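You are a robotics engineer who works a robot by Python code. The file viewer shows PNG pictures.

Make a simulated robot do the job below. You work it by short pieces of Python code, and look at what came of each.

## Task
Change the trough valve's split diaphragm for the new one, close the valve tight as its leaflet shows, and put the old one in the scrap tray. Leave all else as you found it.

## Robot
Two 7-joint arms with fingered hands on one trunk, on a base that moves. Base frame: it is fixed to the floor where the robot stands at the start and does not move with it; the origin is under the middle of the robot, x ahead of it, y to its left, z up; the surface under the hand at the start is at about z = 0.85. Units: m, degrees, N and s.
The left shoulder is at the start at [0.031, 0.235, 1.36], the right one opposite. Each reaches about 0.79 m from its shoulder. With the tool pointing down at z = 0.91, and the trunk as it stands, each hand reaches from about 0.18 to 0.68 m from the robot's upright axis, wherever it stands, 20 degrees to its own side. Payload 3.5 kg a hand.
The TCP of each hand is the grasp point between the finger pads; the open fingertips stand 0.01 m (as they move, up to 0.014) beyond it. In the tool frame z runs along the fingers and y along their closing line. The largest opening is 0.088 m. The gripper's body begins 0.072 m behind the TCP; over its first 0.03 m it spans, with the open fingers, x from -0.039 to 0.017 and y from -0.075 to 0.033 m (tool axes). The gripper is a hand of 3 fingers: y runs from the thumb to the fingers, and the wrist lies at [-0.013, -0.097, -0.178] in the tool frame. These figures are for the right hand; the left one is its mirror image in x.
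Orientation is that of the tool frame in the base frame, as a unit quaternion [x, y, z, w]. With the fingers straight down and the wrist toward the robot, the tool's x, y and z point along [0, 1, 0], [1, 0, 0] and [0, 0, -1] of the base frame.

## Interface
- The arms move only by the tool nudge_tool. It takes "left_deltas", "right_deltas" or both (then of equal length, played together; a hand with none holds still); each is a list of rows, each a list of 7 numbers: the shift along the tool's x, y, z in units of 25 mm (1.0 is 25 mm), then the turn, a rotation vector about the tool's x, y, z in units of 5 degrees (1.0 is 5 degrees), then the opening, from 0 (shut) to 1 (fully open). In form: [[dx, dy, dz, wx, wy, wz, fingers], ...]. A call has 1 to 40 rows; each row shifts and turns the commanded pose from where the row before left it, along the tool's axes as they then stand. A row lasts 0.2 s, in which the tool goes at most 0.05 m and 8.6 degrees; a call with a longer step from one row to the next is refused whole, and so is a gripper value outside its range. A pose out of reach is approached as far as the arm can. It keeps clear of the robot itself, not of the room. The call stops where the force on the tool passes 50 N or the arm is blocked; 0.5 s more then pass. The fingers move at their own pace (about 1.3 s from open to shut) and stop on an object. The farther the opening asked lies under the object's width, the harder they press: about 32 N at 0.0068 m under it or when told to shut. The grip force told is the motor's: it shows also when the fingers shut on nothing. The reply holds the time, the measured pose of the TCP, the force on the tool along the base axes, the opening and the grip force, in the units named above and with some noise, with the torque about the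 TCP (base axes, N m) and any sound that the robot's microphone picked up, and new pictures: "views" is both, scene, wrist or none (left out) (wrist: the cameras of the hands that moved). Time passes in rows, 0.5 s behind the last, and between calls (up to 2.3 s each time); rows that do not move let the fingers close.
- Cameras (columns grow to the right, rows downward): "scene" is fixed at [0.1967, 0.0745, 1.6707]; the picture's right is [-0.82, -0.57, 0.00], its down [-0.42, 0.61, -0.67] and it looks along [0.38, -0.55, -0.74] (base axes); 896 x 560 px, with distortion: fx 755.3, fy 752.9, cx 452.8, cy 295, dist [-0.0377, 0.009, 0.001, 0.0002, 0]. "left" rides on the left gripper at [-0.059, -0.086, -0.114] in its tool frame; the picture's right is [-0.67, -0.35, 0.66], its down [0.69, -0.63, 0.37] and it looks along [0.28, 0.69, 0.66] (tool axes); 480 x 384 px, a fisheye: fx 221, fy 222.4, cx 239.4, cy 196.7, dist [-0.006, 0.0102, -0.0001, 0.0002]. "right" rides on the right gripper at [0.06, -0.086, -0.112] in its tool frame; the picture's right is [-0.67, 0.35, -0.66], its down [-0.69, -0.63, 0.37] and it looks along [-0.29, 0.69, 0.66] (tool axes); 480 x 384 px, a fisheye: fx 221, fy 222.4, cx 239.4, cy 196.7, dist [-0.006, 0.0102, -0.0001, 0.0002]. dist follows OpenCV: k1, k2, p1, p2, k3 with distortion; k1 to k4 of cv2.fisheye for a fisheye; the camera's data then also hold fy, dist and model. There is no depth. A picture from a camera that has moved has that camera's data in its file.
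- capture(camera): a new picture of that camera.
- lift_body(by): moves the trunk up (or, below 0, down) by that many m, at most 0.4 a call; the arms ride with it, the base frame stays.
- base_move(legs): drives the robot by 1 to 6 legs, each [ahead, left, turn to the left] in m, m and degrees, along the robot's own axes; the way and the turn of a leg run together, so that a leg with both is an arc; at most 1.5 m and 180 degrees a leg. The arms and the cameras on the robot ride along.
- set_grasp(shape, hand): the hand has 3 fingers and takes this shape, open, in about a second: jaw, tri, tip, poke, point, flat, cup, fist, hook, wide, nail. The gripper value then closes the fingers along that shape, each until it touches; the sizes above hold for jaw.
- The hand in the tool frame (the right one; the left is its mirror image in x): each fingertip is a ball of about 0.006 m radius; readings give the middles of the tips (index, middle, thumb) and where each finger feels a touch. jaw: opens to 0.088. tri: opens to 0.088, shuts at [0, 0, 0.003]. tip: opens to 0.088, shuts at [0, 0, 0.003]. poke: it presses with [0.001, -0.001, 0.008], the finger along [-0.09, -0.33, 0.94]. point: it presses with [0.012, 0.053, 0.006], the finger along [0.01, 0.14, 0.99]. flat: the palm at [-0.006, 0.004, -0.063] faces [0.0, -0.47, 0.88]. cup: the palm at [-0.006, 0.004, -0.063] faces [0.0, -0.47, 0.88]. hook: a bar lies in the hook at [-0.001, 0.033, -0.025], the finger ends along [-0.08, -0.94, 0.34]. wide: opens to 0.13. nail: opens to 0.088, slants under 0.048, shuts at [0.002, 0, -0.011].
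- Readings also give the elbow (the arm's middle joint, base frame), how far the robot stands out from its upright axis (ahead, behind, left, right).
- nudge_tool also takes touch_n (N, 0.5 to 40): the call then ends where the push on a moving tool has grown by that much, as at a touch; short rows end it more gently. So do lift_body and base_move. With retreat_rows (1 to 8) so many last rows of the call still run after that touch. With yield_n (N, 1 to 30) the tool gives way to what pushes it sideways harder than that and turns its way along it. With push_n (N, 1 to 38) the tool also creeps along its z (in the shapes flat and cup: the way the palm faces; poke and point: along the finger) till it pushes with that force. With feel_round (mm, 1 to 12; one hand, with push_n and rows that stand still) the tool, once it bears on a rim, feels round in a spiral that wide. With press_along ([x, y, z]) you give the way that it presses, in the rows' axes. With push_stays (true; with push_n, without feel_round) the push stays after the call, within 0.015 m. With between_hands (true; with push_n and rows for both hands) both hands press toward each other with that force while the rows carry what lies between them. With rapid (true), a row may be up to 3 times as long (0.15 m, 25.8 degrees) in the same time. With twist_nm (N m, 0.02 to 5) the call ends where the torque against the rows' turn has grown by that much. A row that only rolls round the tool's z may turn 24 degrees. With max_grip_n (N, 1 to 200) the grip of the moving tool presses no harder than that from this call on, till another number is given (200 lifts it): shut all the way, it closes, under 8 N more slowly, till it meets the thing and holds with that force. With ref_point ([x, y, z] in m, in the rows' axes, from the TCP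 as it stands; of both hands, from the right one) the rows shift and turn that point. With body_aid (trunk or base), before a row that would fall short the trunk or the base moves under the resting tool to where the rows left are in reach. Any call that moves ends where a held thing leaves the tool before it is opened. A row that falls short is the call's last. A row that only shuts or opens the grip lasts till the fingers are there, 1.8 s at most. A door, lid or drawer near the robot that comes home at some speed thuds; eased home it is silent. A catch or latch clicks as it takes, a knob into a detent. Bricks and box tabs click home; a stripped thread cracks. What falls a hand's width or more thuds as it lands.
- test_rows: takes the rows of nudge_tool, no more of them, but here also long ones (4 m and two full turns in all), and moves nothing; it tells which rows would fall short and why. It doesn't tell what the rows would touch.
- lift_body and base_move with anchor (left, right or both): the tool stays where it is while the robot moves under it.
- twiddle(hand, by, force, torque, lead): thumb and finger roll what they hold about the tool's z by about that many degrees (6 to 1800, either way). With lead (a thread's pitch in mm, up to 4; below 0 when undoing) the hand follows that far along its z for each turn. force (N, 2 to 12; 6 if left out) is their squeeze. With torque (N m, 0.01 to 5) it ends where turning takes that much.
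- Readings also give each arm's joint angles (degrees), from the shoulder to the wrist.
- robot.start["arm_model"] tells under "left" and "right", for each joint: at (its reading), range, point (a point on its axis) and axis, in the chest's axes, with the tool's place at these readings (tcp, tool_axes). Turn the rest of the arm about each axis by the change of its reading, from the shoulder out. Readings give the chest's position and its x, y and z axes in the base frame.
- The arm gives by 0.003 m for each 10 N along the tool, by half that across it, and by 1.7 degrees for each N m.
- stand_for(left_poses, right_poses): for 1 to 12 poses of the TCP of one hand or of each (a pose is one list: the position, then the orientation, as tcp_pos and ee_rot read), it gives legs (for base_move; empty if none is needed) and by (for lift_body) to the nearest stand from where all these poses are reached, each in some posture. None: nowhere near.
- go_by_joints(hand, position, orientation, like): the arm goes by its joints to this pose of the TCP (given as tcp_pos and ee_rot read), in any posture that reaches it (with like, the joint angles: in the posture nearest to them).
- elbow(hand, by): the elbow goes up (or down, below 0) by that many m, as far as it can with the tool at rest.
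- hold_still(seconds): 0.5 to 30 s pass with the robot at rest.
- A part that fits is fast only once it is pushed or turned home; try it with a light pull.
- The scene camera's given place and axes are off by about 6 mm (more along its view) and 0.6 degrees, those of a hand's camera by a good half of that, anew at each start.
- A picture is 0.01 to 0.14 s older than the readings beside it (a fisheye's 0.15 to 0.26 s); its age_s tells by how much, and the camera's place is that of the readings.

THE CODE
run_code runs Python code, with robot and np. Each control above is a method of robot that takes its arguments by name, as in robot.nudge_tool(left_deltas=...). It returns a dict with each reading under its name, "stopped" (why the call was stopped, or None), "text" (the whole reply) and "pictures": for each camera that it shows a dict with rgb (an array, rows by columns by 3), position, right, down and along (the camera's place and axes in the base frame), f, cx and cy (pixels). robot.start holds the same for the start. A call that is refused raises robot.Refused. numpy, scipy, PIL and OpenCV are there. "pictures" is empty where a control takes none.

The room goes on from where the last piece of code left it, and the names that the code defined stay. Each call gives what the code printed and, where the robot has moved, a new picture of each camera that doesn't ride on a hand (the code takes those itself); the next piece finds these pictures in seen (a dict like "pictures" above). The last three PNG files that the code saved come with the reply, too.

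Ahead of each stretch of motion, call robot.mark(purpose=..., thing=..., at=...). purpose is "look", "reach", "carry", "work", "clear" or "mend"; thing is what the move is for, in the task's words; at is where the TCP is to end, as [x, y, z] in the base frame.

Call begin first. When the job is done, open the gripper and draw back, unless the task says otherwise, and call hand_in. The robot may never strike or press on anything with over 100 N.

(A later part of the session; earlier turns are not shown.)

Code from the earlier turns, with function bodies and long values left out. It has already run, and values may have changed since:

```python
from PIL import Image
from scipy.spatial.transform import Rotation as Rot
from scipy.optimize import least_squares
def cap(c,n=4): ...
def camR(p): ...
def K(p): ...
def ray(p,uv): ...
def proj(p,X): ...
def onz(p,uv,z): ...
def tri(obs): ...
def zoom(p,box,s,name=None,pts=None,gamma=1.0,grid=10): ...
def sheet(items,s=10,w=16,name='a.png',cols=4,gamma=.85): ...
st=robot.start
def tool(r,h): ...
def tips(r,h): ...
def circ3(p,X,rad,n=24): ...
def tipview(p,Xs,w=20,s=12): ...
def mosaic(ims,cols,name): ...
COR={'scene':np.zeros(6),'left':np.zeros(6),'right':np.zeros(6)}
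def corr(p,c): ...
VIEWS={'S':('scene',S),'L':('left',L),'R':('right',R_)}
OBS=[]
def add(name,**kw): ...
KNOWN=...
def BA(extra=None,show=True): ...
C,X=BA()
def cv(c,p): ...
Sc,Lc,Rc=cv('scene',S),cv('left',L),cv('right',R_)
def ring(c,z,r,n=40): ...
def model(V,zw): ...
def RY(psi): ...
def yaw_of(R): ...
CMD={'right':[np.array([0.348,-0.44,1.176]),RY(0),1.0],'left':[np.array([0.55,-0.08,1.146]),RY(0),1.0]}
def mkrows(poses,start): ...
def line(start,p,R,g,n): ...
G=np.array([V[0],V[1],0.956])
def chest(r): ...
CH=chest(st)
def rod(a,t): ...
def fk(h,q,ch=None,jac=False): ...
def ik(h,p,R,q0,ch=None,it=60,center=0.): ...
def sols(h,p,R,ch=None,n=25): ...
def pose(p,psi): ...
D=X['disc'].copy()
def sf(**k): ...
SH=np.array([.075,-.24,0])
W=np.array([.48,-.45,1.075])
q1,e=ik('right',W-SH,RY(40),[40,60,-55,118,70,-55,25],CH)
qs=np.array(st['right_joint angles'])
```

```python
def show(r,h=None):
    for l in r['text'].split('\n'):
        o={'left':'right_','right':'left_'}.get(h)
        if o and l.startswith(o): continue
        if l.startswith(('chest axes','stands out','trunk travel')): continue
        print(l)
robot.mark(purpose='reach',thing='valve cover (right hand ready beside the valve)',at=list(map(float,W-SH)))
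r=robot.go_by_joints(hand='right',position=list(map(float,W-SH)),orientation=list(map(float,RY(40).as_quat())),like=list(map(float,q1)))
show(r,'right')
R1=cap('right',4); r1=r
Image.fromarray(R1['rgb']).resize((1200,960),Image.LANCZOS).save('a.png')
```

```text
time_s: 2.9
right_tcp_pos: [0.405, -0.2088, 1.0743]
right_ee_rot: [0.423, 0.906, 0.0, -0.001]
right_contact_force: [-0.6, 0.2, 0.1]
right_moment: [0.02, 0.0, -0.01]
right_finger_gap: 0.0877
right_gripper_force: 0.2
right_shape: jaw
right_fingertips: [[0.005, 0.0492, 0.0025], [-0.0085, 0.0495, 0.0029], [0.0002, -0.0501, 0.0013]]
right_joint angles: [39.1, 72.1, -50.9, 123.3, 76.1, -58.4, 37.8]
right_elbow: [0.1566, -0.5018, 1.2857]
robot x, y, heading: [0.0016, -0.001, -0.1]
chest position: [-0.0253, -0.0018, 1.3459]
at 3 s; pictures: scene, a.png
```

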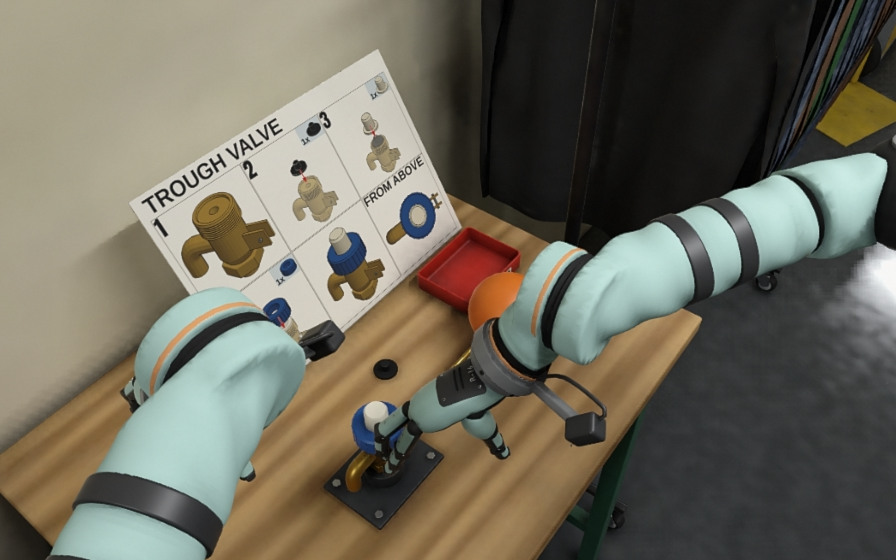

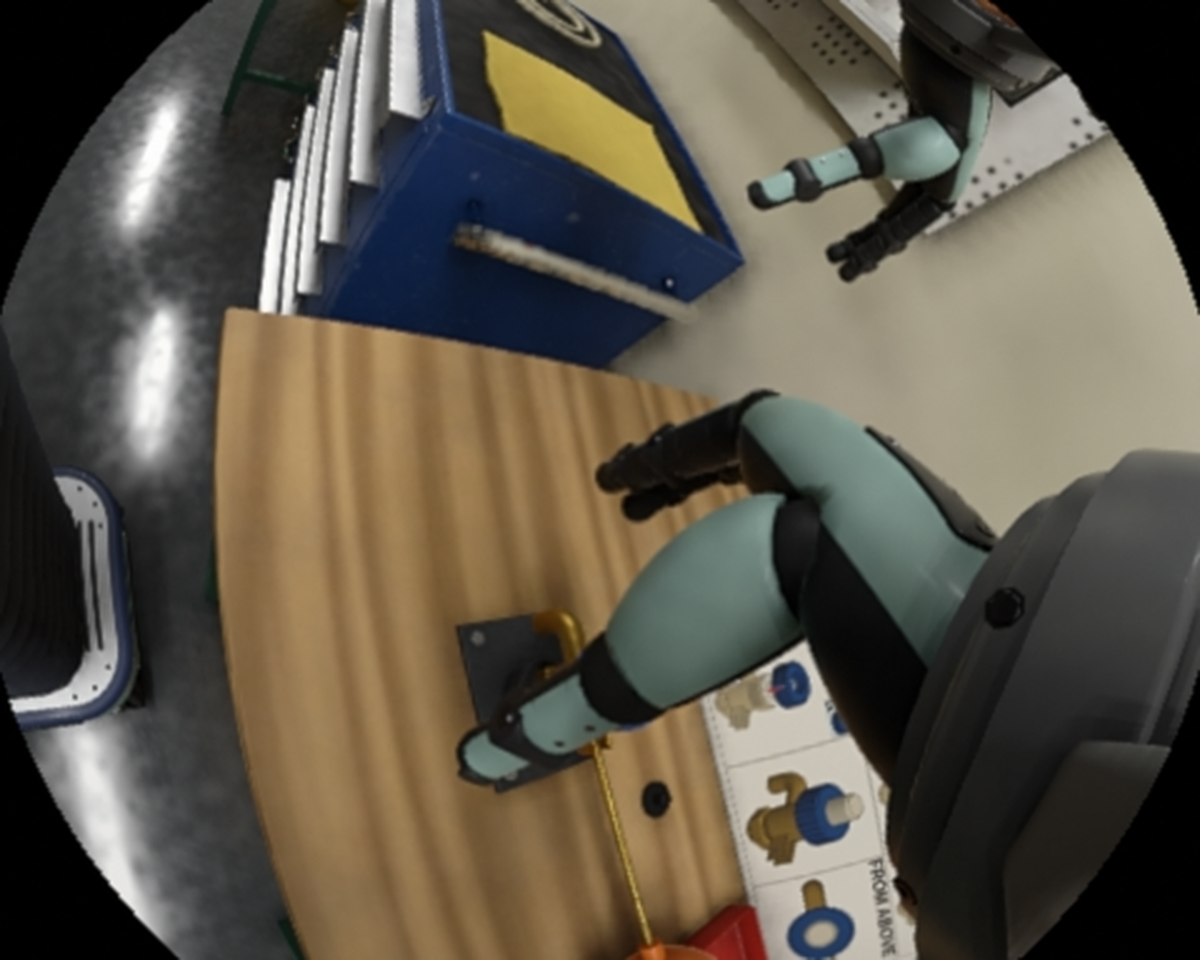

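```python
S1=cap('scene',3); L1=cap('left',3)
robot.mark(purpose='reach',thing='blue ring nut of the trough valve',at=[0.625,-0.32,1.146])
r=robot.base_move(legs=[[.075,-.24,0]]); print(r['text']); r2=r
R2=cap('right',4); L2=cap('left',4); S2=cap('scene',3)
Image.fromarray(R2['rgb']).resize((1200,960),Image.LANCZOS).save('a.png')
Image.fromarray(L2['rgb']).resize((1200,960),Image.LANCZOS).save('b.png')
```

```text
time_s: 5.3
left_tcp_pos: [0.6271, -0.3195, 1.1462]
left_ee_rot: [0.708, 0.706, 0.0, -0.002]
left_contact_force: [-0.1, 0.2, 0.1]
left_moment: [0.0, 0.01, -0.01]
left_finger_gap: 0.0878
left_gripper_force: 0.1
left_shape: jaw
left_fingertips: [[-0.0048, 0.0495, 0.0022], [0.0089, 0.0505, 0.003], [0.0001, -0.0507, 0.0009]]
left_joint angles: [80.2, 11.2, -63.2, 68.2, 71.1, -98.7, 100.5]
left_elbow: [0.4015, -0.0441, 1.3089]
right_tcp_pos: [0.4795, -0.4491, 1.0745]
right_ee_rot: [0.425, 0.905, 0.001, -0.002]
right_contact_force: [0.9, 0.1, -0.2]
right_moment: [0.01, -0.01, -0.02]
right_finger_gap: 0.0877
right_gripper_force: 0.1
right_shape: jaw
right_fingertips: [[0.005, 0.0492, 0.0025], [-0.0085, 0.0495, 0.0029], [0.0002, -0.0501, 0.0013]]
right_joint angles: [39.0, 72.1, -50.9, 123.4, 76.0, -58.4, 37.9]
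right_elbow: [0.2301, -0.7386, 1.2876]
trunk travel left (down, up): [-0.419, 0.035]
robot x, y, heading: [0.0723, -0.237, -0.4]
stands out: [0.616, 0.254, 0.299, 0.575]
chest position: [0.0494, -0.2416, 1.3451]
chest axes: [[1.0, -0.0029, -0.0071], [0.0029, 1.0, 0.0037], [0.007, -0.0037, 1.0]]
at 5 s; pictures: scene, a.png, b.png
```

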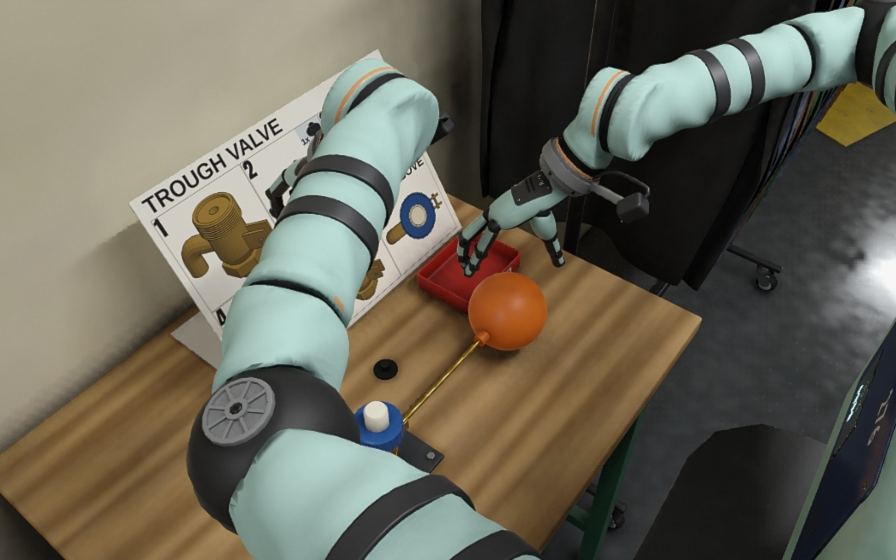

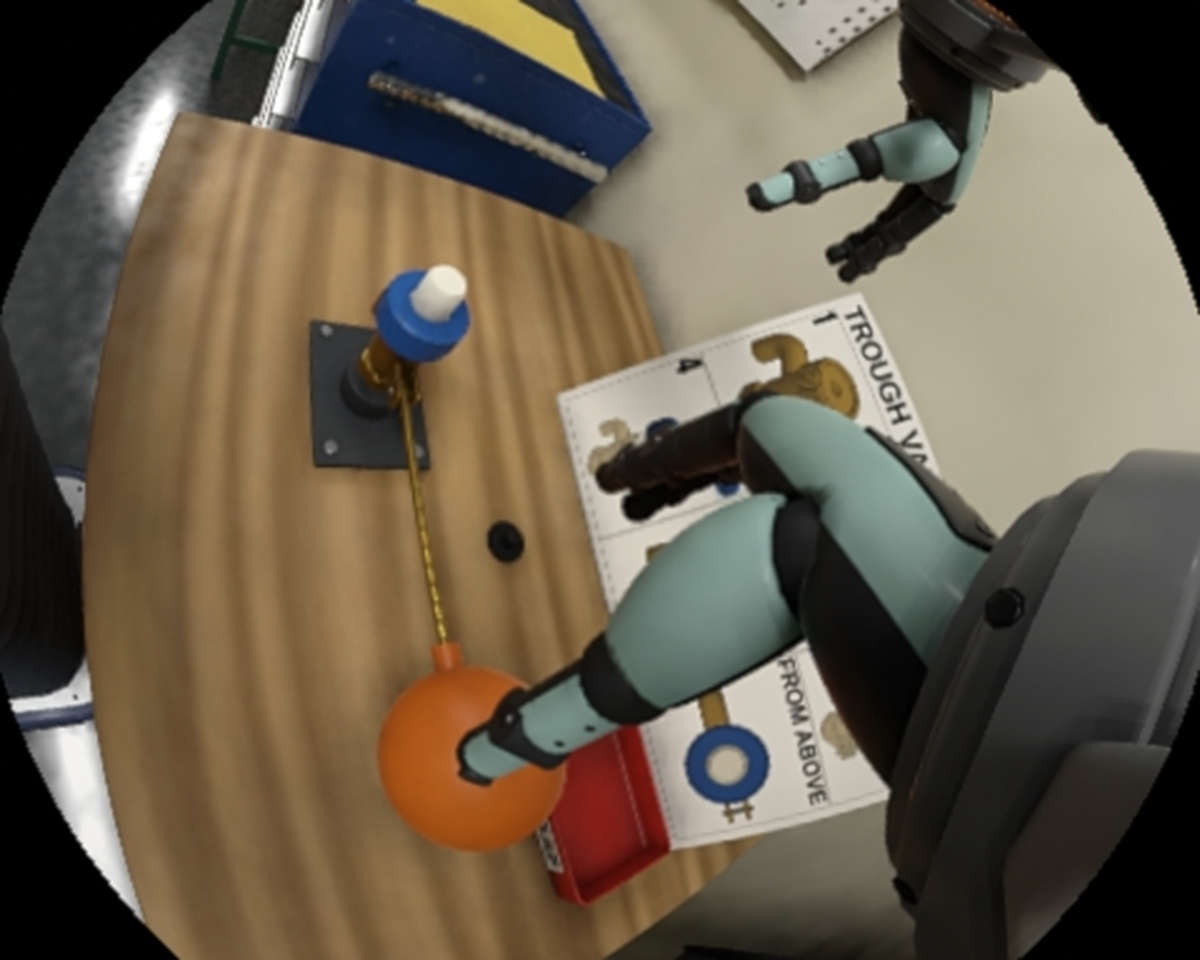

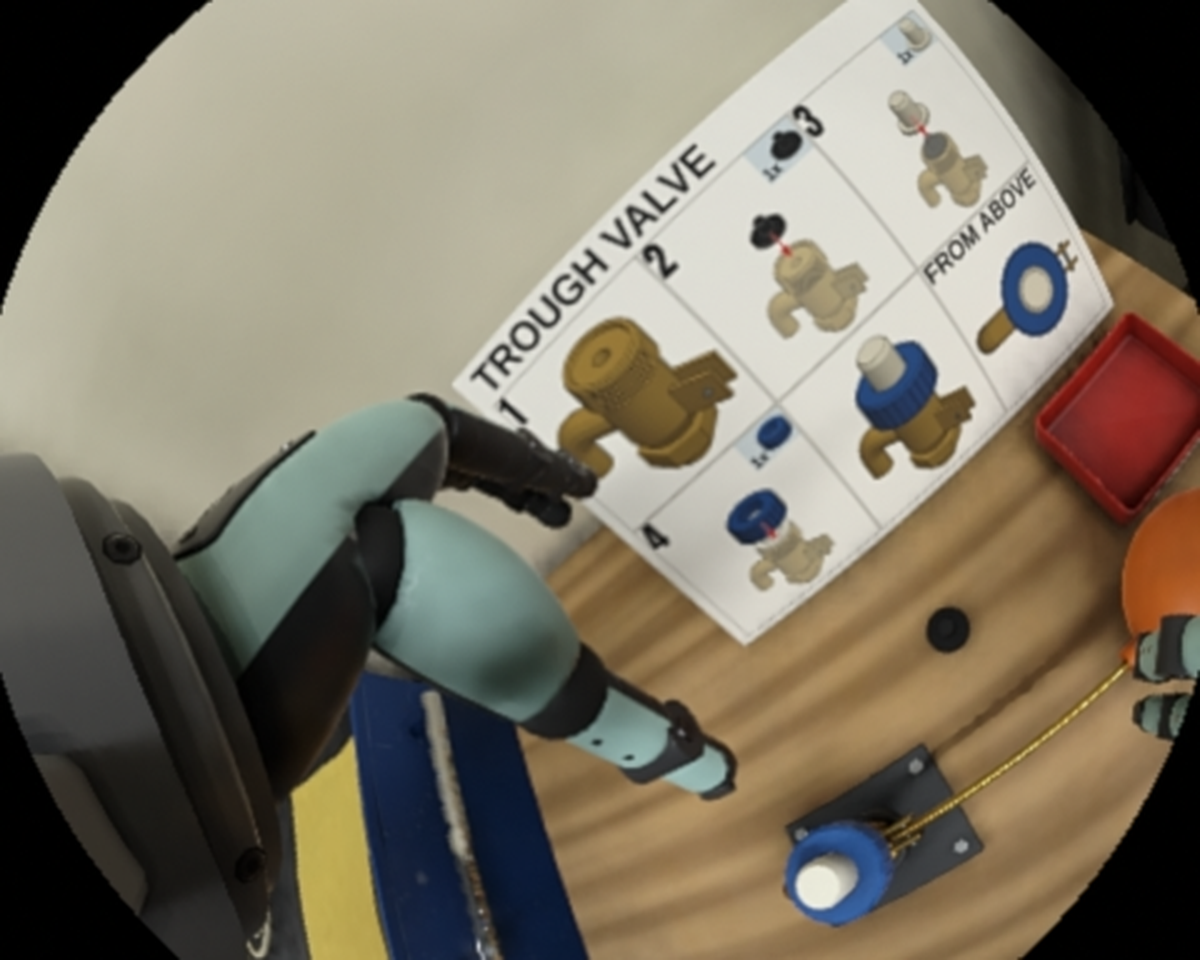

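```python
VIEWS.update({'R1':('right',R1),'R2':('right',R2),'L2':('left',L2)})
X['Dd']=X['B']+X['C']-X['A']
def blob(p,uv,w,sign,chan=None):
    a=p['rgb'].astype(float); g=a.mean(2) if chan is None else chan(a)
    c=np.array(uv,float)
    for it in range(6):
        yy,xx=np.mgrid[:g.shape[0],:g.shape[1]]; m=np.hypot(xx-c[0],yy-c[1])<w
        v=sign*g[m]; lo,hi=np.percentile(v,20),np.percentile(v,97 if sign>0 else 85)
        ww=np.clip((v-lo)/(hi-lo)*2.5-.75,0,1); c=np.array([(xx[m]*ww).sum(),(yy[m]*ww).sum()])/ww.sum()
    return c
new={'R1':{'A':(190.5,254.5),'disc':(262,319),'tabNL':(90,123)},
'R2':{'A':(130.5,131.7),'B':(132,178.3),'disc':(202,216),'white':(178.5,113),'leafTL':(344,116.5),'leafBL':(222,157),'tabNL':(71,44.5),'tabFL':(250,98),'leafBR':(268,339.5),'ball':(188.3,302.5)},
'L2':{'B':(384,338),'C':(320,333),'Dd':(366,306),'disc':(378.7,251.3),'white':(327,354),'leafTL':(180,153.3),'leafBL':(298,257.5),'leafBR':(445,122),'trayFL':(413.5,170)}}
it=[]
for v,d in new.items():
    for k,uv in d.items():
        p=VIEWS[v][1]
        if k in('A','B','C','Dd'): d[k]=blob(p,uv,4.5,1)
        if k=='disc': d[k]=blob(p,uv,12,-1)
        it.append((p,d[k])); print(v,k,np.round(d[k],1),(proj(cv(*VIEWS[v]),X[k])-d[k]).round(1) if k in X else '')
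sheet(it,s=8,w=14,cols=6)
for v,k in [('L','A'),('L','B'),('L','C'),('R','A'),('R','B'),('S','A'),('S','B'),('S','C')]:
    uv=[o[2] for o in OBS if o[:2]==(k,v)][0]; print(v,k,(blob(VIEWS[v][1],uv,4.5 if v!='S' else 7,1)-uv).round(1))
```

```text
R1 A [190.6 254.8] [1.6 0.8]
R1 disc [261.8 319.3] [1.7 0.3]
R1 tabNL [ 90 123] 
R2 A [131.5 125.8] [-1.4  4.8]
R2 B [131.7 178.5] [ 0.2 -1.4]
R2 disc [201.8 216.6] [ 0.1 -1.3]
R2 white [178.5 113. ] [ 1.1 -3.7]
R2 leafTL [344.  116.5] [-0.3 -1.2]
R2 leafBL [222 157] [ 0.4 -0.6]
R2 tabNL [71.  44.5] 
R2 tabFL [250  98] [0.8 1.2]
R2 leafBR [268.  339.5] 
R2 ball [188.3 302.5] [-0.1 -0.8]
L2 B [384.  338.2] [-0.6  1.3]
L2 C [321.3 334.3] [-1.4  0. ]
L2 Dd [365.8 305.9] [-0.4  1.5]
L2 disc [378.9 251.4] [-0.4  1.7]
L2 white [327 354] [-1.2  2.3]
L2 leafTL [180.  153.3] [-1.2  1.9]
L2 leafBL [298.  257.5] [-0.7  2.5]
L2 leafBR [445 122] 
L2 trayFL [413.5 170. ] [-0.1 -0.1]
L A [0.  0.1]
L B [0.1 0. ]
L C [-0.2  0.1]
R A [-2.8 -6.5]
R B [0.1 0.2]
S A [0.1 0.3]
S B [0.1 0.1]
S C [-0.2  0.1]
at 5 s; pictures: a.png
```

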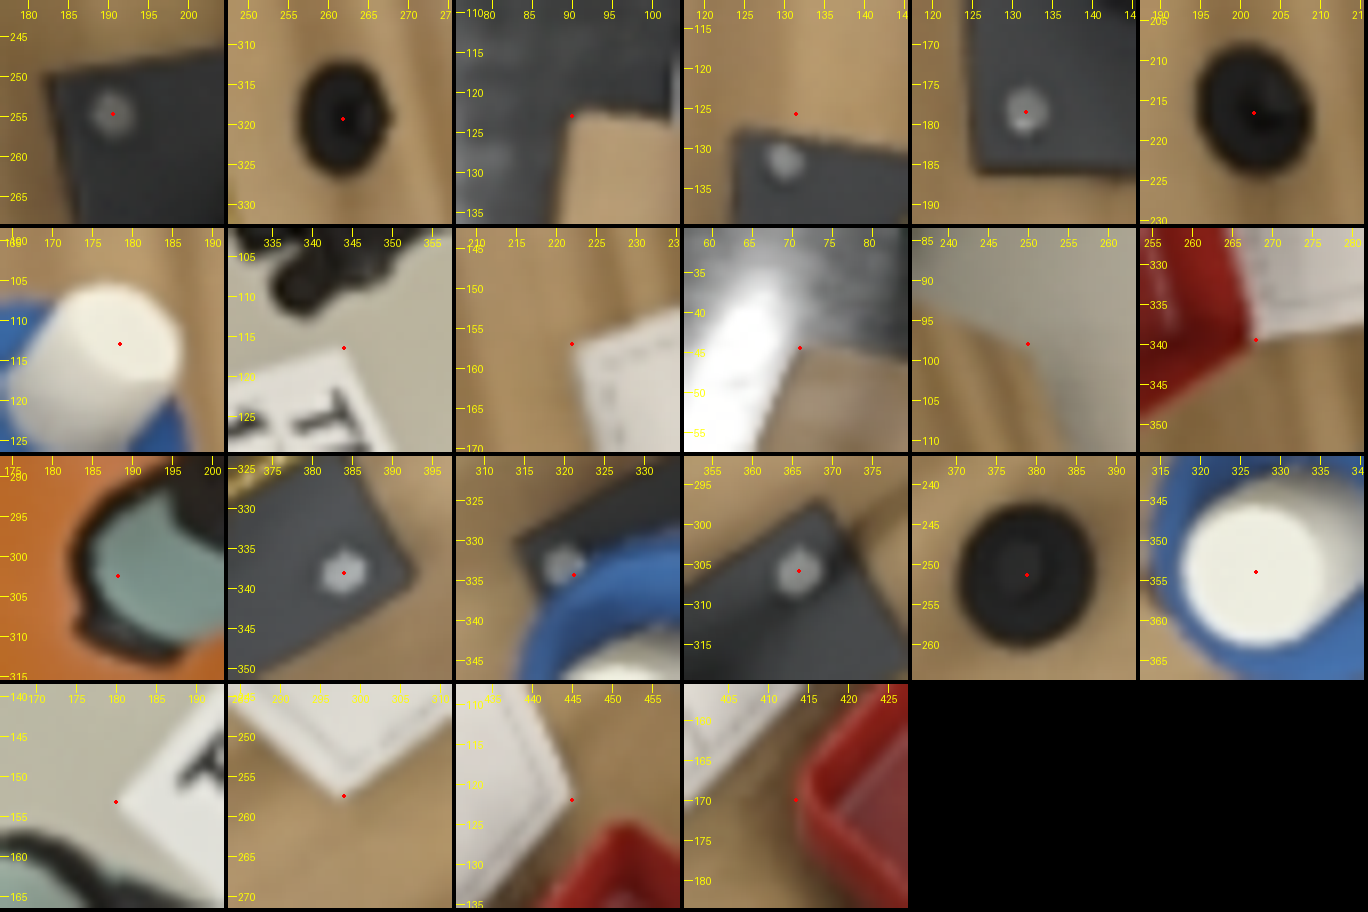

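```python
new['R2']['A']=(130.2,131.6); new['R2']['white']=(178.8,111.5); new['L2']['C']=(320.1,333.2); new['L2']['white']=(326.6,354.4); new['L2']['leafBL']=(298,258); new['R1']['tabNL']=(90.3,122); new['R2']['leafBL']=(222,157.4); new['L2']['leafBR']=(445.4,122)
for v,d in new.items():
    for k,uv in d.items():
        if k!='Dd': OBS.append((k,v,np.array(uv,float)))
add('leafBR',S=(461.5,227.3))
VC={}
def BA(extra=None,show=True):
    names=sorted({o[0] for o in OBS}); cams=['scene','left','right']; vs=[v for v in VIEWS if VIEWS[v][0]!='scene']
    X0=[tri([(corr(VIEWS[v][1],COR[VIEWS[v][0]]),uv) for n,v,uv in OBS if n==k])[0] for k in names]
    nb=18+6*len(vs)
    def un(x): return {c:x[6*i:6*i+6] for i,c in enumerate(cams)},{v:x[18+6*i:24+6*i] for i,v in enumerate(vs)},{k:x[nb+3*i:nb+3+3*i] for i,k in enumerate(names)}
    def f(x):
        C,E,X=un(x); V={v:corr(p,C[c]+E.get(v,0)) for v,(c,p) in VIEWS.items()}; r=[]
        for n,v,uv in OBS: r+=list((proj(V[v],X[n])-uv)/(.3 if n in('A','B','C','Dd','disc') else .5 if n in ('white','ball') else .8))
        for v,Xk,uv,s in KNOWN: r+=list((proj(V[v],Xk)-uv)/s)
        for c in cams:
            k=1 if c=='scene' else .55
            r+=list(C[c][:3]/(k*np.array([.004,.004,.008])))+list(C[c][3:]/(k*np.radians(.45)))
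        for v in vs: r+=list(E[v][:3]/.0006)+list(E[v][3:]/np.radians(.12))
        r+=[(X['A'][2]-X['B'][2])/.0003,(X['A'][2]-X['C'][2])/.0003,(X['tabNR'][2]-X['tabFL'][2])/.002,(X['tabNR'][2]-X['tabNL'][2])/.002,(X['disc'][2]-.002-X['tabNR'][2])/.002]
        r+=list(((X['B']+X['C'])[:2]/2-X['white'][:2])/.0005)
        if extra: r+=list(extra(X))
        return np.array(r)
    x0=np.r_[np.concatenate([COR[c] for c in cams]),np.zeros(6*len(vs)),np.ravel(X0)]
    s=least_squares(f,x0,x_scale=1e-3); C,E,X=un(s.x); VC.update(E)
    sd=np.sqrt(np.diag(np.linalg.inv(s.jac.T@s.jac))); _,_,SD=un(sd)
    if show:
        print('cost',2*s.cost,len(s.fun),len(x0))
        for c in cams: print(c,C[c][:3]*1000,np.degrees(C[c][3:]))
        for v in vs: print(v,E[v][:3]*1000,np.degrees(E[v][3:]))
        for k in names: print(k,X[k],SD[k]*1000)
    return C,X
C,X=BA(); COR.update(C)
V=X['white'][:2].copy(); zw=X['white'][2]
G=np.array([V[0],V[1],zw-.032])
CH=chest(r2)
for h in ('left','right'):
    p,R=tool(r2,h); CMD[h]=[p,R,1.0]
def smooth(n): 
    t=np.arange(1,n+1)/n; return t*t*(3-2*t)
ps=line(CMD['left'],G+[0,0,.065],RY(-120),1,16); ps+=line(ps[-1],G,RY(-120),1,2)
ps+=[(G,RY(b),1) for b in np.arange(-110,51,10)]
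print(robot.test_rows(left_deltas=mkrows(ps,CMD['left']))['text'])
```

```text
cost 30.154421564746762 171 90
scene [-1.9076 -1.3766 10.3912] [ 0.3424 -0.0183  0.62  ]
left [-0.0075 -0.8797  4.1618] [-0.0256 -0.1182 -0.0375]
right [ 2.611  -0.4839  1.411 ] [-0.2637 -0.1942 -0.3423]
L [-0.0703 -0.0895  0.1105] [ 0.003  -0.0445  0.0159]
R [-0.0427 -0.0652  0.0342] [-0.031  -0.0572 -0.0819]
R1 [0.2661 0.1964 0.1149] [-0.0272  0.071  -0.0624]
R2 [-0.0292 -0.1672 -0.1229] [-0.0038 -0.0595  0.0638]
L2 [ 0.0697  0.0241 -0.0331] [-0.009   0.0167 -0.0247]
A [ 0.5006 -0.2076  0.8569] [1.4294 0.88   2.059 ]
B [ 0.4952 -0.3037  0.8569] [1.4234 0.8226 2.0555]
C [ 0.5667 -0.2112  0.8569] [1.5766 0.9003 2.0747]
ball [ 0.5161 -0.5115  0.9125] [1.8359 1.3449 2.7497]
disc [ 0.6241 -0.3803  0.8498] [1.7833 0.9268 2.248 ]
leafBL [ 0.7196 -0.2478  0.8538] [2.7682 1.4409 3.429 ]
leafBR [ 0.6926 -0.6674  0.8532] [3.6115 3.9257 5.1169]
leafTL [ 0.8704 -0.258   1.1148] [2.7795 1.1935 1.8246]
leafTR [ 0.843  -0.6784  1.1139] [5.0609 4.5183 3.6897]
tabFL [0.9474 0.019  0.8484] [5.1263 3.1708 3.4251]
tabNL [0.3499 0.0518 0.8471] [1.9139 3.6256 3.3995]
tabNR [ 0.3052 -0.7048  0.8478] [1.8935 2.9267 2.9298]
trayFL [ 0.6741 -0.5234  0.8813] [2.662  2.2733 3.7536]
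white [ 0.5308 -0.2575  0.9833] [1.4339 0.7847 1.6762]
every row is in reach
left fingertips at the last pose, as now bent (base frame): [[0.563, -0.221, 0.952], [0.553, -0.211, 0.951], [0.496, -0.293, 0.953]]
at 5 s; pictures: scene
```

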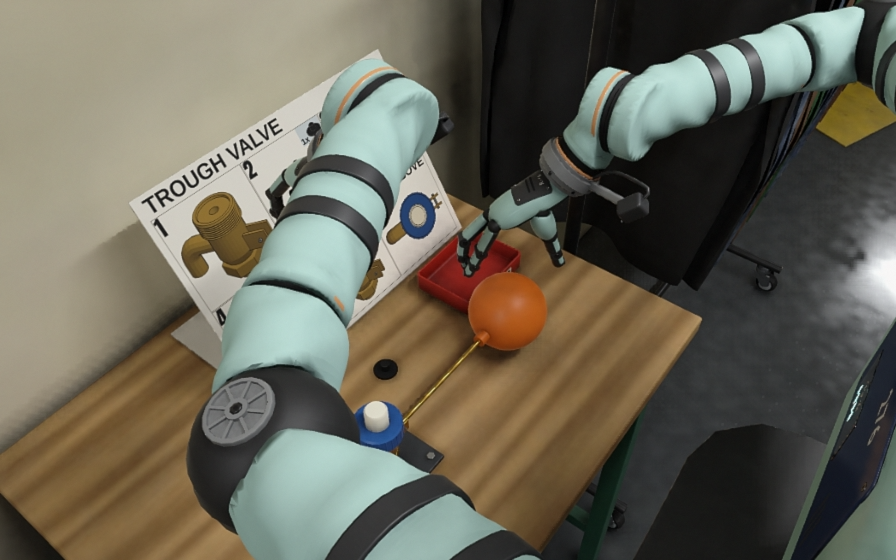

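```python
LOG=[]
def run(h,ps,**kw):
    rows=mkrows(ps,CMD[h]); r=robot.nudge_tool(**{h+'_deltas':rows},**kw); LOG.append(r)
    CMD[h]=[np.array(ps[-1][0],float),ps[-1][1],ps[-1][2]]
    return r
def brief(r,h):
    p,R=tool(r,h); z=R.apply([0,0,1])
    print('t',r['time_s'],'stopped:',r['stopped'],'| p',p,'yaw %.1f'%yaw_of(R),'tilt',np.degrees(z[:2]).round(2),'err',((p-CMD[h][0])*1000).round(1),'F',r[h+'_contact_force'],'M',r[h+'_moment'],'gap',r[h+'_finger_gap'],'grip',r[h+'_gripper_force'])
    known=('time_s','left_tcp','left_ee','right_tcp','right_ee','robot x','stands','chest','trunk')
    for l in r['text'].split('\n'):
        if l.startswith(known) or any(l.startswith(s+'_'+k) for s in('left','right') for k in('contact_force:','moment:','finger_gap','gripper_force','shape','joint','elbow')): continue
        if l.startswith({'left':'right_','right':'left_'}[h]): continue
        print('   ',l)
def prof(n,a=.25):
    # trapezoid speed profile, fractions 0..1 at n rows
    t=(np.arange(n)+.5)/n; v=np.minimum(1,np.minimum(t,1-t)/a+.12); return np.cumsum(v)/v.sum()
def bez(start,ctrl,R,g,n,rf=(0,1),gf=(0,1)):
    p0,Ra,g0=start; Pn=[np.array(p0)]+[np.array(c,float) for c in ctrl]; w=(R*Ra.inv()).as_rotvec()
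    from scipy.special import comb
    m=len(Pn)-1; ts=np.linspace(0,1,400); cur=sum(comb(m,i)*((1-ts)**(m-i)*ts**i)[:,None]*Pn[i] for i in range(m+1))
    s=np.r_[0,np.cumsum(np.linalg.norm(np.diff(cur,axis=0),axis=1))]; s=s/s[-1] if s[-1]>0 else ts
    out=[]
    for f in prof(n):
        p=np.array([np.interp(f,s,cur[:,k]) for k in range(3)])
        fr=np.clip((f-rf[0])/(rf[1]-rf[0]),0,1); fg=np.clip((f-gf[0])/(gf[1]-gf[0]),0,1)
        out.append((p,Rot.from_rotvec(w*fr)*Ra,g0+(g-g0)*fg))
    return out
def maxstep(h,ps):
    a=np.array(mkrows(ps,CMD[h])); return np.linalg.norm(a[:,:3],axis=1).max()*25,np.linalg.norm(a[:,3:6],axis=1).max()*5
tgt=G+[0,0,.055]
ps=bez(CMD['left'],[[G[0],G[1],1.10],tgt],RY(-120),1,18); print(maxstep('left',ps))
robot.mark(purpose='reach',thing='blue ring nut of the trough valve',at=list(map(float,G)))
r=run('left',ps); brief(r,'left')
L3=cap('left',4); R3=cap('right',4)
zoom(L3,(140,150,400,384),5,'a.png',pts=proj(cv('left',L3),np.vstack([ring(V,zw-.002,.013),ring(V,zw-.025,.0275),ring(V,zw-.045,.0275)])),gamma=.8)
zoom(R3,(100,20,300,200),6,'b.png',gamma=.8)
```

```text
(np.float64(13.317533925060928), np.float64(8.255836369974222))
t 10.1 stopped: None | p [ 0.5284 -0.2558  1.0068] yaw -120.1 tilt [-0.03 -0.11] err [-2.4  1.7  0.5] F [-0.4, 0.1, -0.8] M [0.03, -0.02, 0.02] gap 0.0878 grip 0.0
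    left_fingertips: [[-0.0048, 0.0495, 0.0022], [0.0089, 0.0505, 0.003], [0.0001, -0.0507, 0.0009]]
    left joints allow a turn about the tool's z of: [30.0, -170.0]
at 10 s; pictures: scene, a.png, b.png
```

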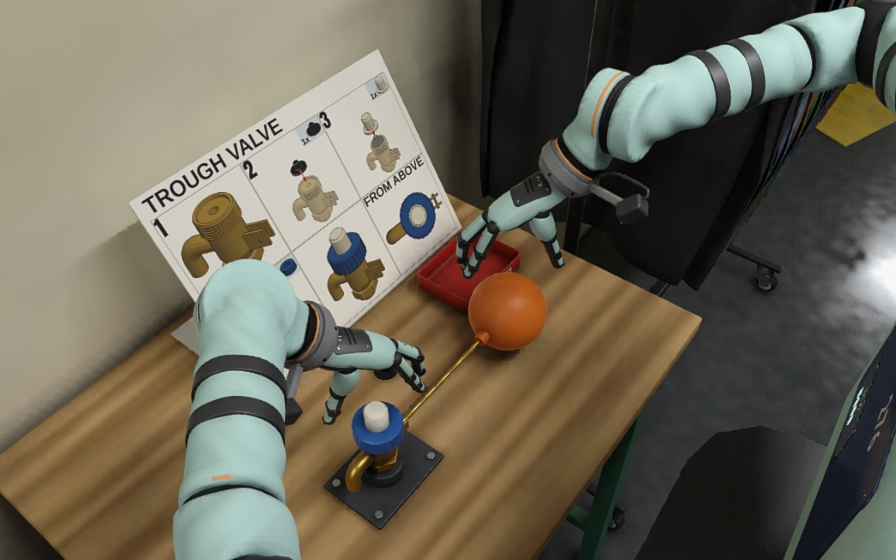

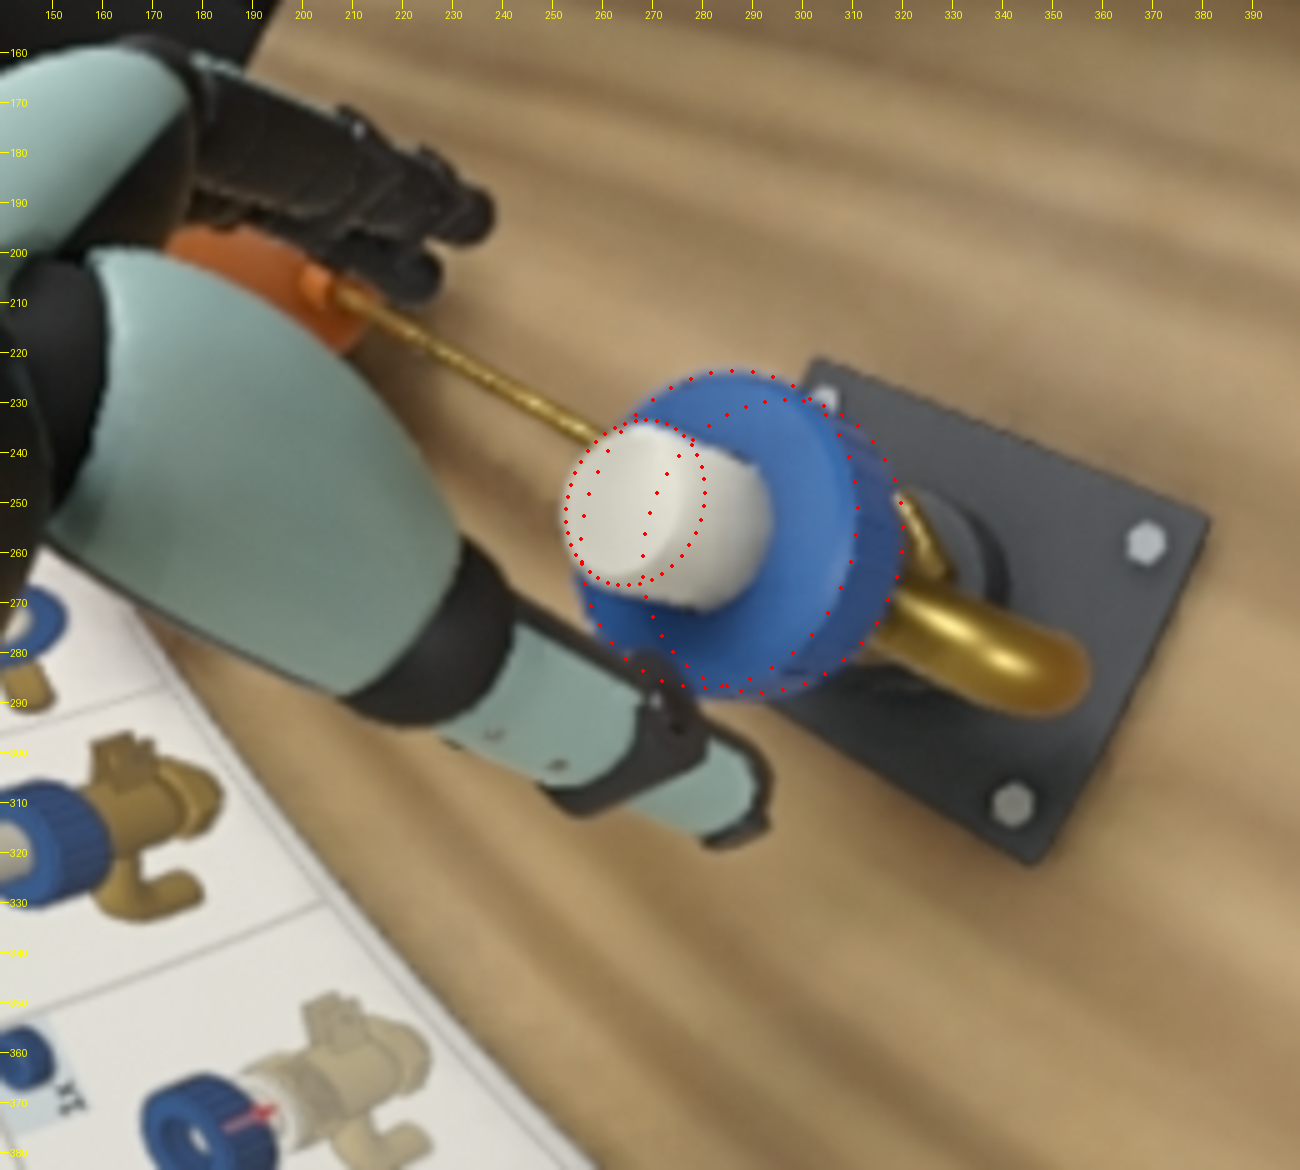

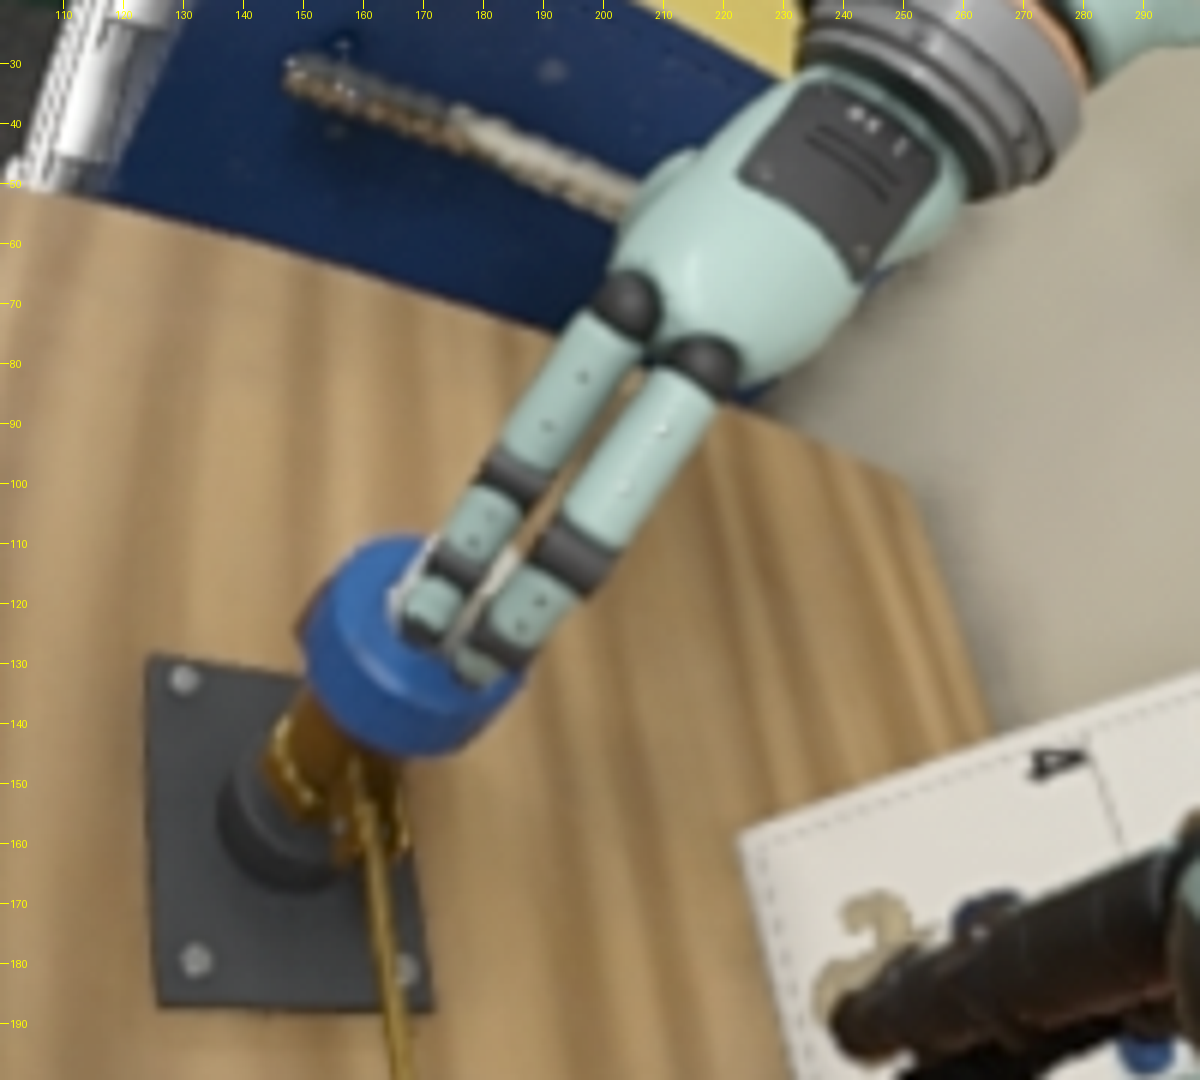

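```python
VIEWS['L3']=('left',L3); VIEWS['R3']=('right',R3)
for k,uv in [('A',(368.7,258.2)),('C',(342,310.5))]: OBS.append((k,'L3',blob(L3,uv,6,1))); print(OBS[-1])
OBS.append(('white','L3',np.array((264.7,249.3))))
OBS.append(('B','R3',blob(R3,(132,179.5),4.5,1))); OBS.append(('A','R3',np.array((130.1,132.6))))
C,X=BA(); COR.update(C)
V=X['white'][:2].copy(); zw=X['white'][2]
def cvv(v): c,p=VIEWS[v]; return corr(p,COR[c]+VC.get(v,0))
zoom(L3,(240,210,340,300),12,'a.png',pts=proj(cvv('L3'),np.vstack([ring(V,zw-.002,.013),ring(V,zw-.024,.013),ring(V,zw-.025,.028),ring(V,zw-.044,.028)])),gamma=.8)
print(r['text'])
```

```text
('A', 'L3', array([368.8287, 258.0806]))
('C', 'L3', array([342.1773, 310.5516]))
cost 32.339549755208736 193 102
scene [-1.7901 -0.8121 10.5448] [ 0.3914 -0.0248  0.6438]
left [-0.1059 -0.6876  4.1154] [ 0.0296 -0.1094 -0.1014]
right [ 2.5432 -0.3564  1.36  ] [-0.2667 -0.1479 -0.3468]
L [-0.0233 -0.0739  0.1512] [ 0.0034 -0.0477  0.0353]
R [-0.0779 -0.1175  0.0349] [-0.0157 -0.0595 -0.0778]
R1 [0.2643 0.1916 0.1167] [-0.0253  0.0714 -0.0659]
R2 [-0.0252 -0.1845 -0.1352] [ 0.0025 -0.0595  0.0581]
L2 [ 0.0538  0.0413 -0.0476] [-0.0064  0.0136 -0.0074]
L3 [-0.0383 -0.0185 -0.027 ] [ 0.0099  0.0084 -0.0517]
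R3 [0.0279 0.0839 0.0088] [-0.0243  0.0128  0.004 ]
A [ 0.5008 -0.2078  0.857 ] [0.6279 0.5727 1.3157]
B [ 0.4954 -0.3038  0.857 ] [0.6568 0.5967 1.3107]
C [ 0.567  -0.2115  0.857 ] [0.6711 0.5854 1.3412]
ball [ 0.5162 -0.5116  0.9127] [1.31   1.2597 2.2909]
disc [ 0.6243 -0.3805  0.8501] [0.8937 0.751  1.5557]
leafBL [ 0.7198 -0.248   0.8541] [2.1794 1.2952 3.042 ]
leafBR [ 0.6927 -0.6677  0.8534] [3.1112 3.7998 4.7752]
leafTL [ 0.8703 -0.2582  1.1152] [1.98   1.0763 1.5273]
leafTR [ 0.8428 -0.6784  1.1144] [4.5996 4.4359 3.4641]
tabFL [0.9476 0.0188 0.8486] [4.5363 2.9609 3.0002]
tabNL [0.3501 0.0514 0.8473] [1.6399 3.3567 2.957 ]
tabNR [ 0.3053 -0.7048  0.848 ] [1.648  2.779  2.4208]
trayFL [ 0.6742 -0.5235  0.8817] [2.07   2.1896 3.3664]
white [ 0.5308 -0.2576  0.9832] [0.602  0.5501 1.0456]
time_s: 10.1
left_tcp_pos: [0.5284, -0.2558, 1.0068]
left_ee_rot: [0.966, -0.26, 0.0, 0.001]
left_contact_force: [-0.4, 0.1, -0.8]
left_moment: [0.03, -0.02, 0.02]
left_finger_gap: 0.0878
left_gripper_force: 0.0
left_shape: jaw
left_fingertips: [[-0.0048, 0.0495, 0.0022], [0.0089, 0.0505, 0.003], [0.0001, -0.0507, 0.0009]]
left_joint angles: [60.8, 16.9, -56.6, 58.9, 122.4, -91.4, -51.3]
left_elbow: [0.372, 0.0187, 1.2196]
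right_tcp_pos: [0.4786, -0.4467, 1.0743]
right_ee_rot: [0.423, 0.906, 0.0, -0.001]
right_contact_force: [-0.2, 0.2, -0.3]
right_moment: [0.02, 0.03, 0.02]
right_finger_gap: 0.0877
right_gripper_force: 0.0
right_shape: jaw
right_fingertips: [[0.005, 0.0492, 0.0025], [-0.0085, 0.0495, 0.0029], [0.0002, -0.0501, 0.0013]]
right_joint angles: [39.0, 72.2, -50.8, 123.3, 76.0, -58.3, 37.7]
right_elbow: [0.2293, -0.74, 1.2891]
left joints allow a turn about the tool's z of: [30.0, -170.0]
trunk travel left (down, up): [-0.419, 0.035]
robot x, y, heading: [0.0722, -0.2367, -0.4]
stands out: [0.573, 0.254, 0.326, 0.572]
chest position: [0.0478, -0.2379, 1.3463]
chest axes: [[1.0, -0.0028, -0.0064], [0.0028, 1.0, 0.0011], [0.0064, -0.0011, 1.0]]
at 10 s; pictures: a.png
```

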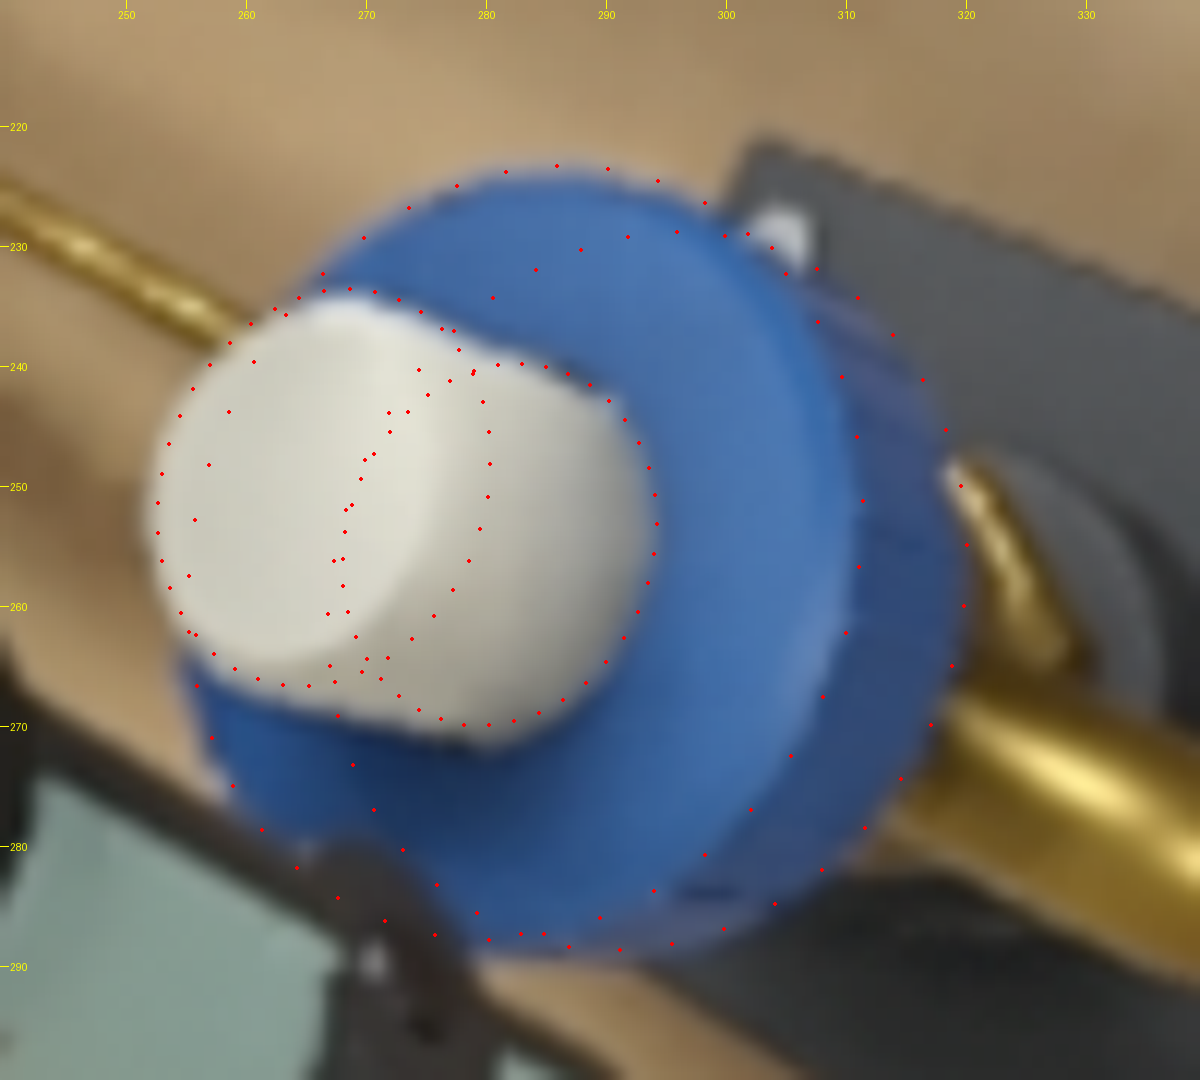

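```python
def rebase(h,r,yaw=None):
    p,R=tool(r,h); CMD[h][0]=p; CMD[h][1]=R if yaw is None else RY(yaw)
rebase('left',r,-120)
V=np.array([.5312,-.2575]); G=np.array([V[0],V[1],.952])
ps=bez(CMD['left'],[[V[0],V[1],.99],G],RY(-120),.78,7)
r=run('left',ps); brief(r,'left')
r=run('left',[(G,RY(-120),0.5)]+[(G,RY(-120),0.)]*3); brief(r,'left')
def look(h,box,s,name,pts=None,n=3,gamma=.8):
    p=cap(h,n); zoom(p,box,s,name,pts=None if pts is None else proj(cv(h,p),pts),gamma=gamma); return p
L4=look('left',(170,150,340,320),6,'a.png'); R4=look('right',(120,70,220,180),9,'b.png')
```

```text
t 12.0 stopped: None | p [ 0.5304 -0.2571  0.9534] yaw -120.1 tilt [-0.03 -0.11] err [-0.8  0.4  1.4] F [0.3, -0.2, -0.2] M [0.04, -0.01, 0.0] gap 0.0671 grip 0.0
    left_fingertips: [[-0.0047, 0.0351, 0.0034], [0.0093, 0.0373, 0.0029], [0.0007, -0.0343, 0.0032]]
    left joints allow a turn about the tool's z of: [10.0, -160.0]
t 13.3 stopped: None | p [ 0.53   -0.2567  0.9536] yaw -120.1 tilt [-0.11  0.03] err [-1.2  0.8  1.6] F [0.1, 1.8, 0.8] M [0.09, -0.02, -0.02] gap 0.0406 grip 32.1
    left_mean force: [0.07, 1.53, 0.08]
    left_fingertips: [[-0.0046, 0.0302, 0.0033], [0.0088, 0.0297, 0.0034], [-0.0009, -0.0301, 0.0033]]
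    left_touch: [[-0.0037, 0.0267, 0.0025], [0.0093, 0.0266, 0.0032], [0.0002, -0.0266, 0.0033]]
    left joints allow a turn about the tool's z of: [10.0, -160.0]
at 13 s; pictures: scene, a.png, b.png
```

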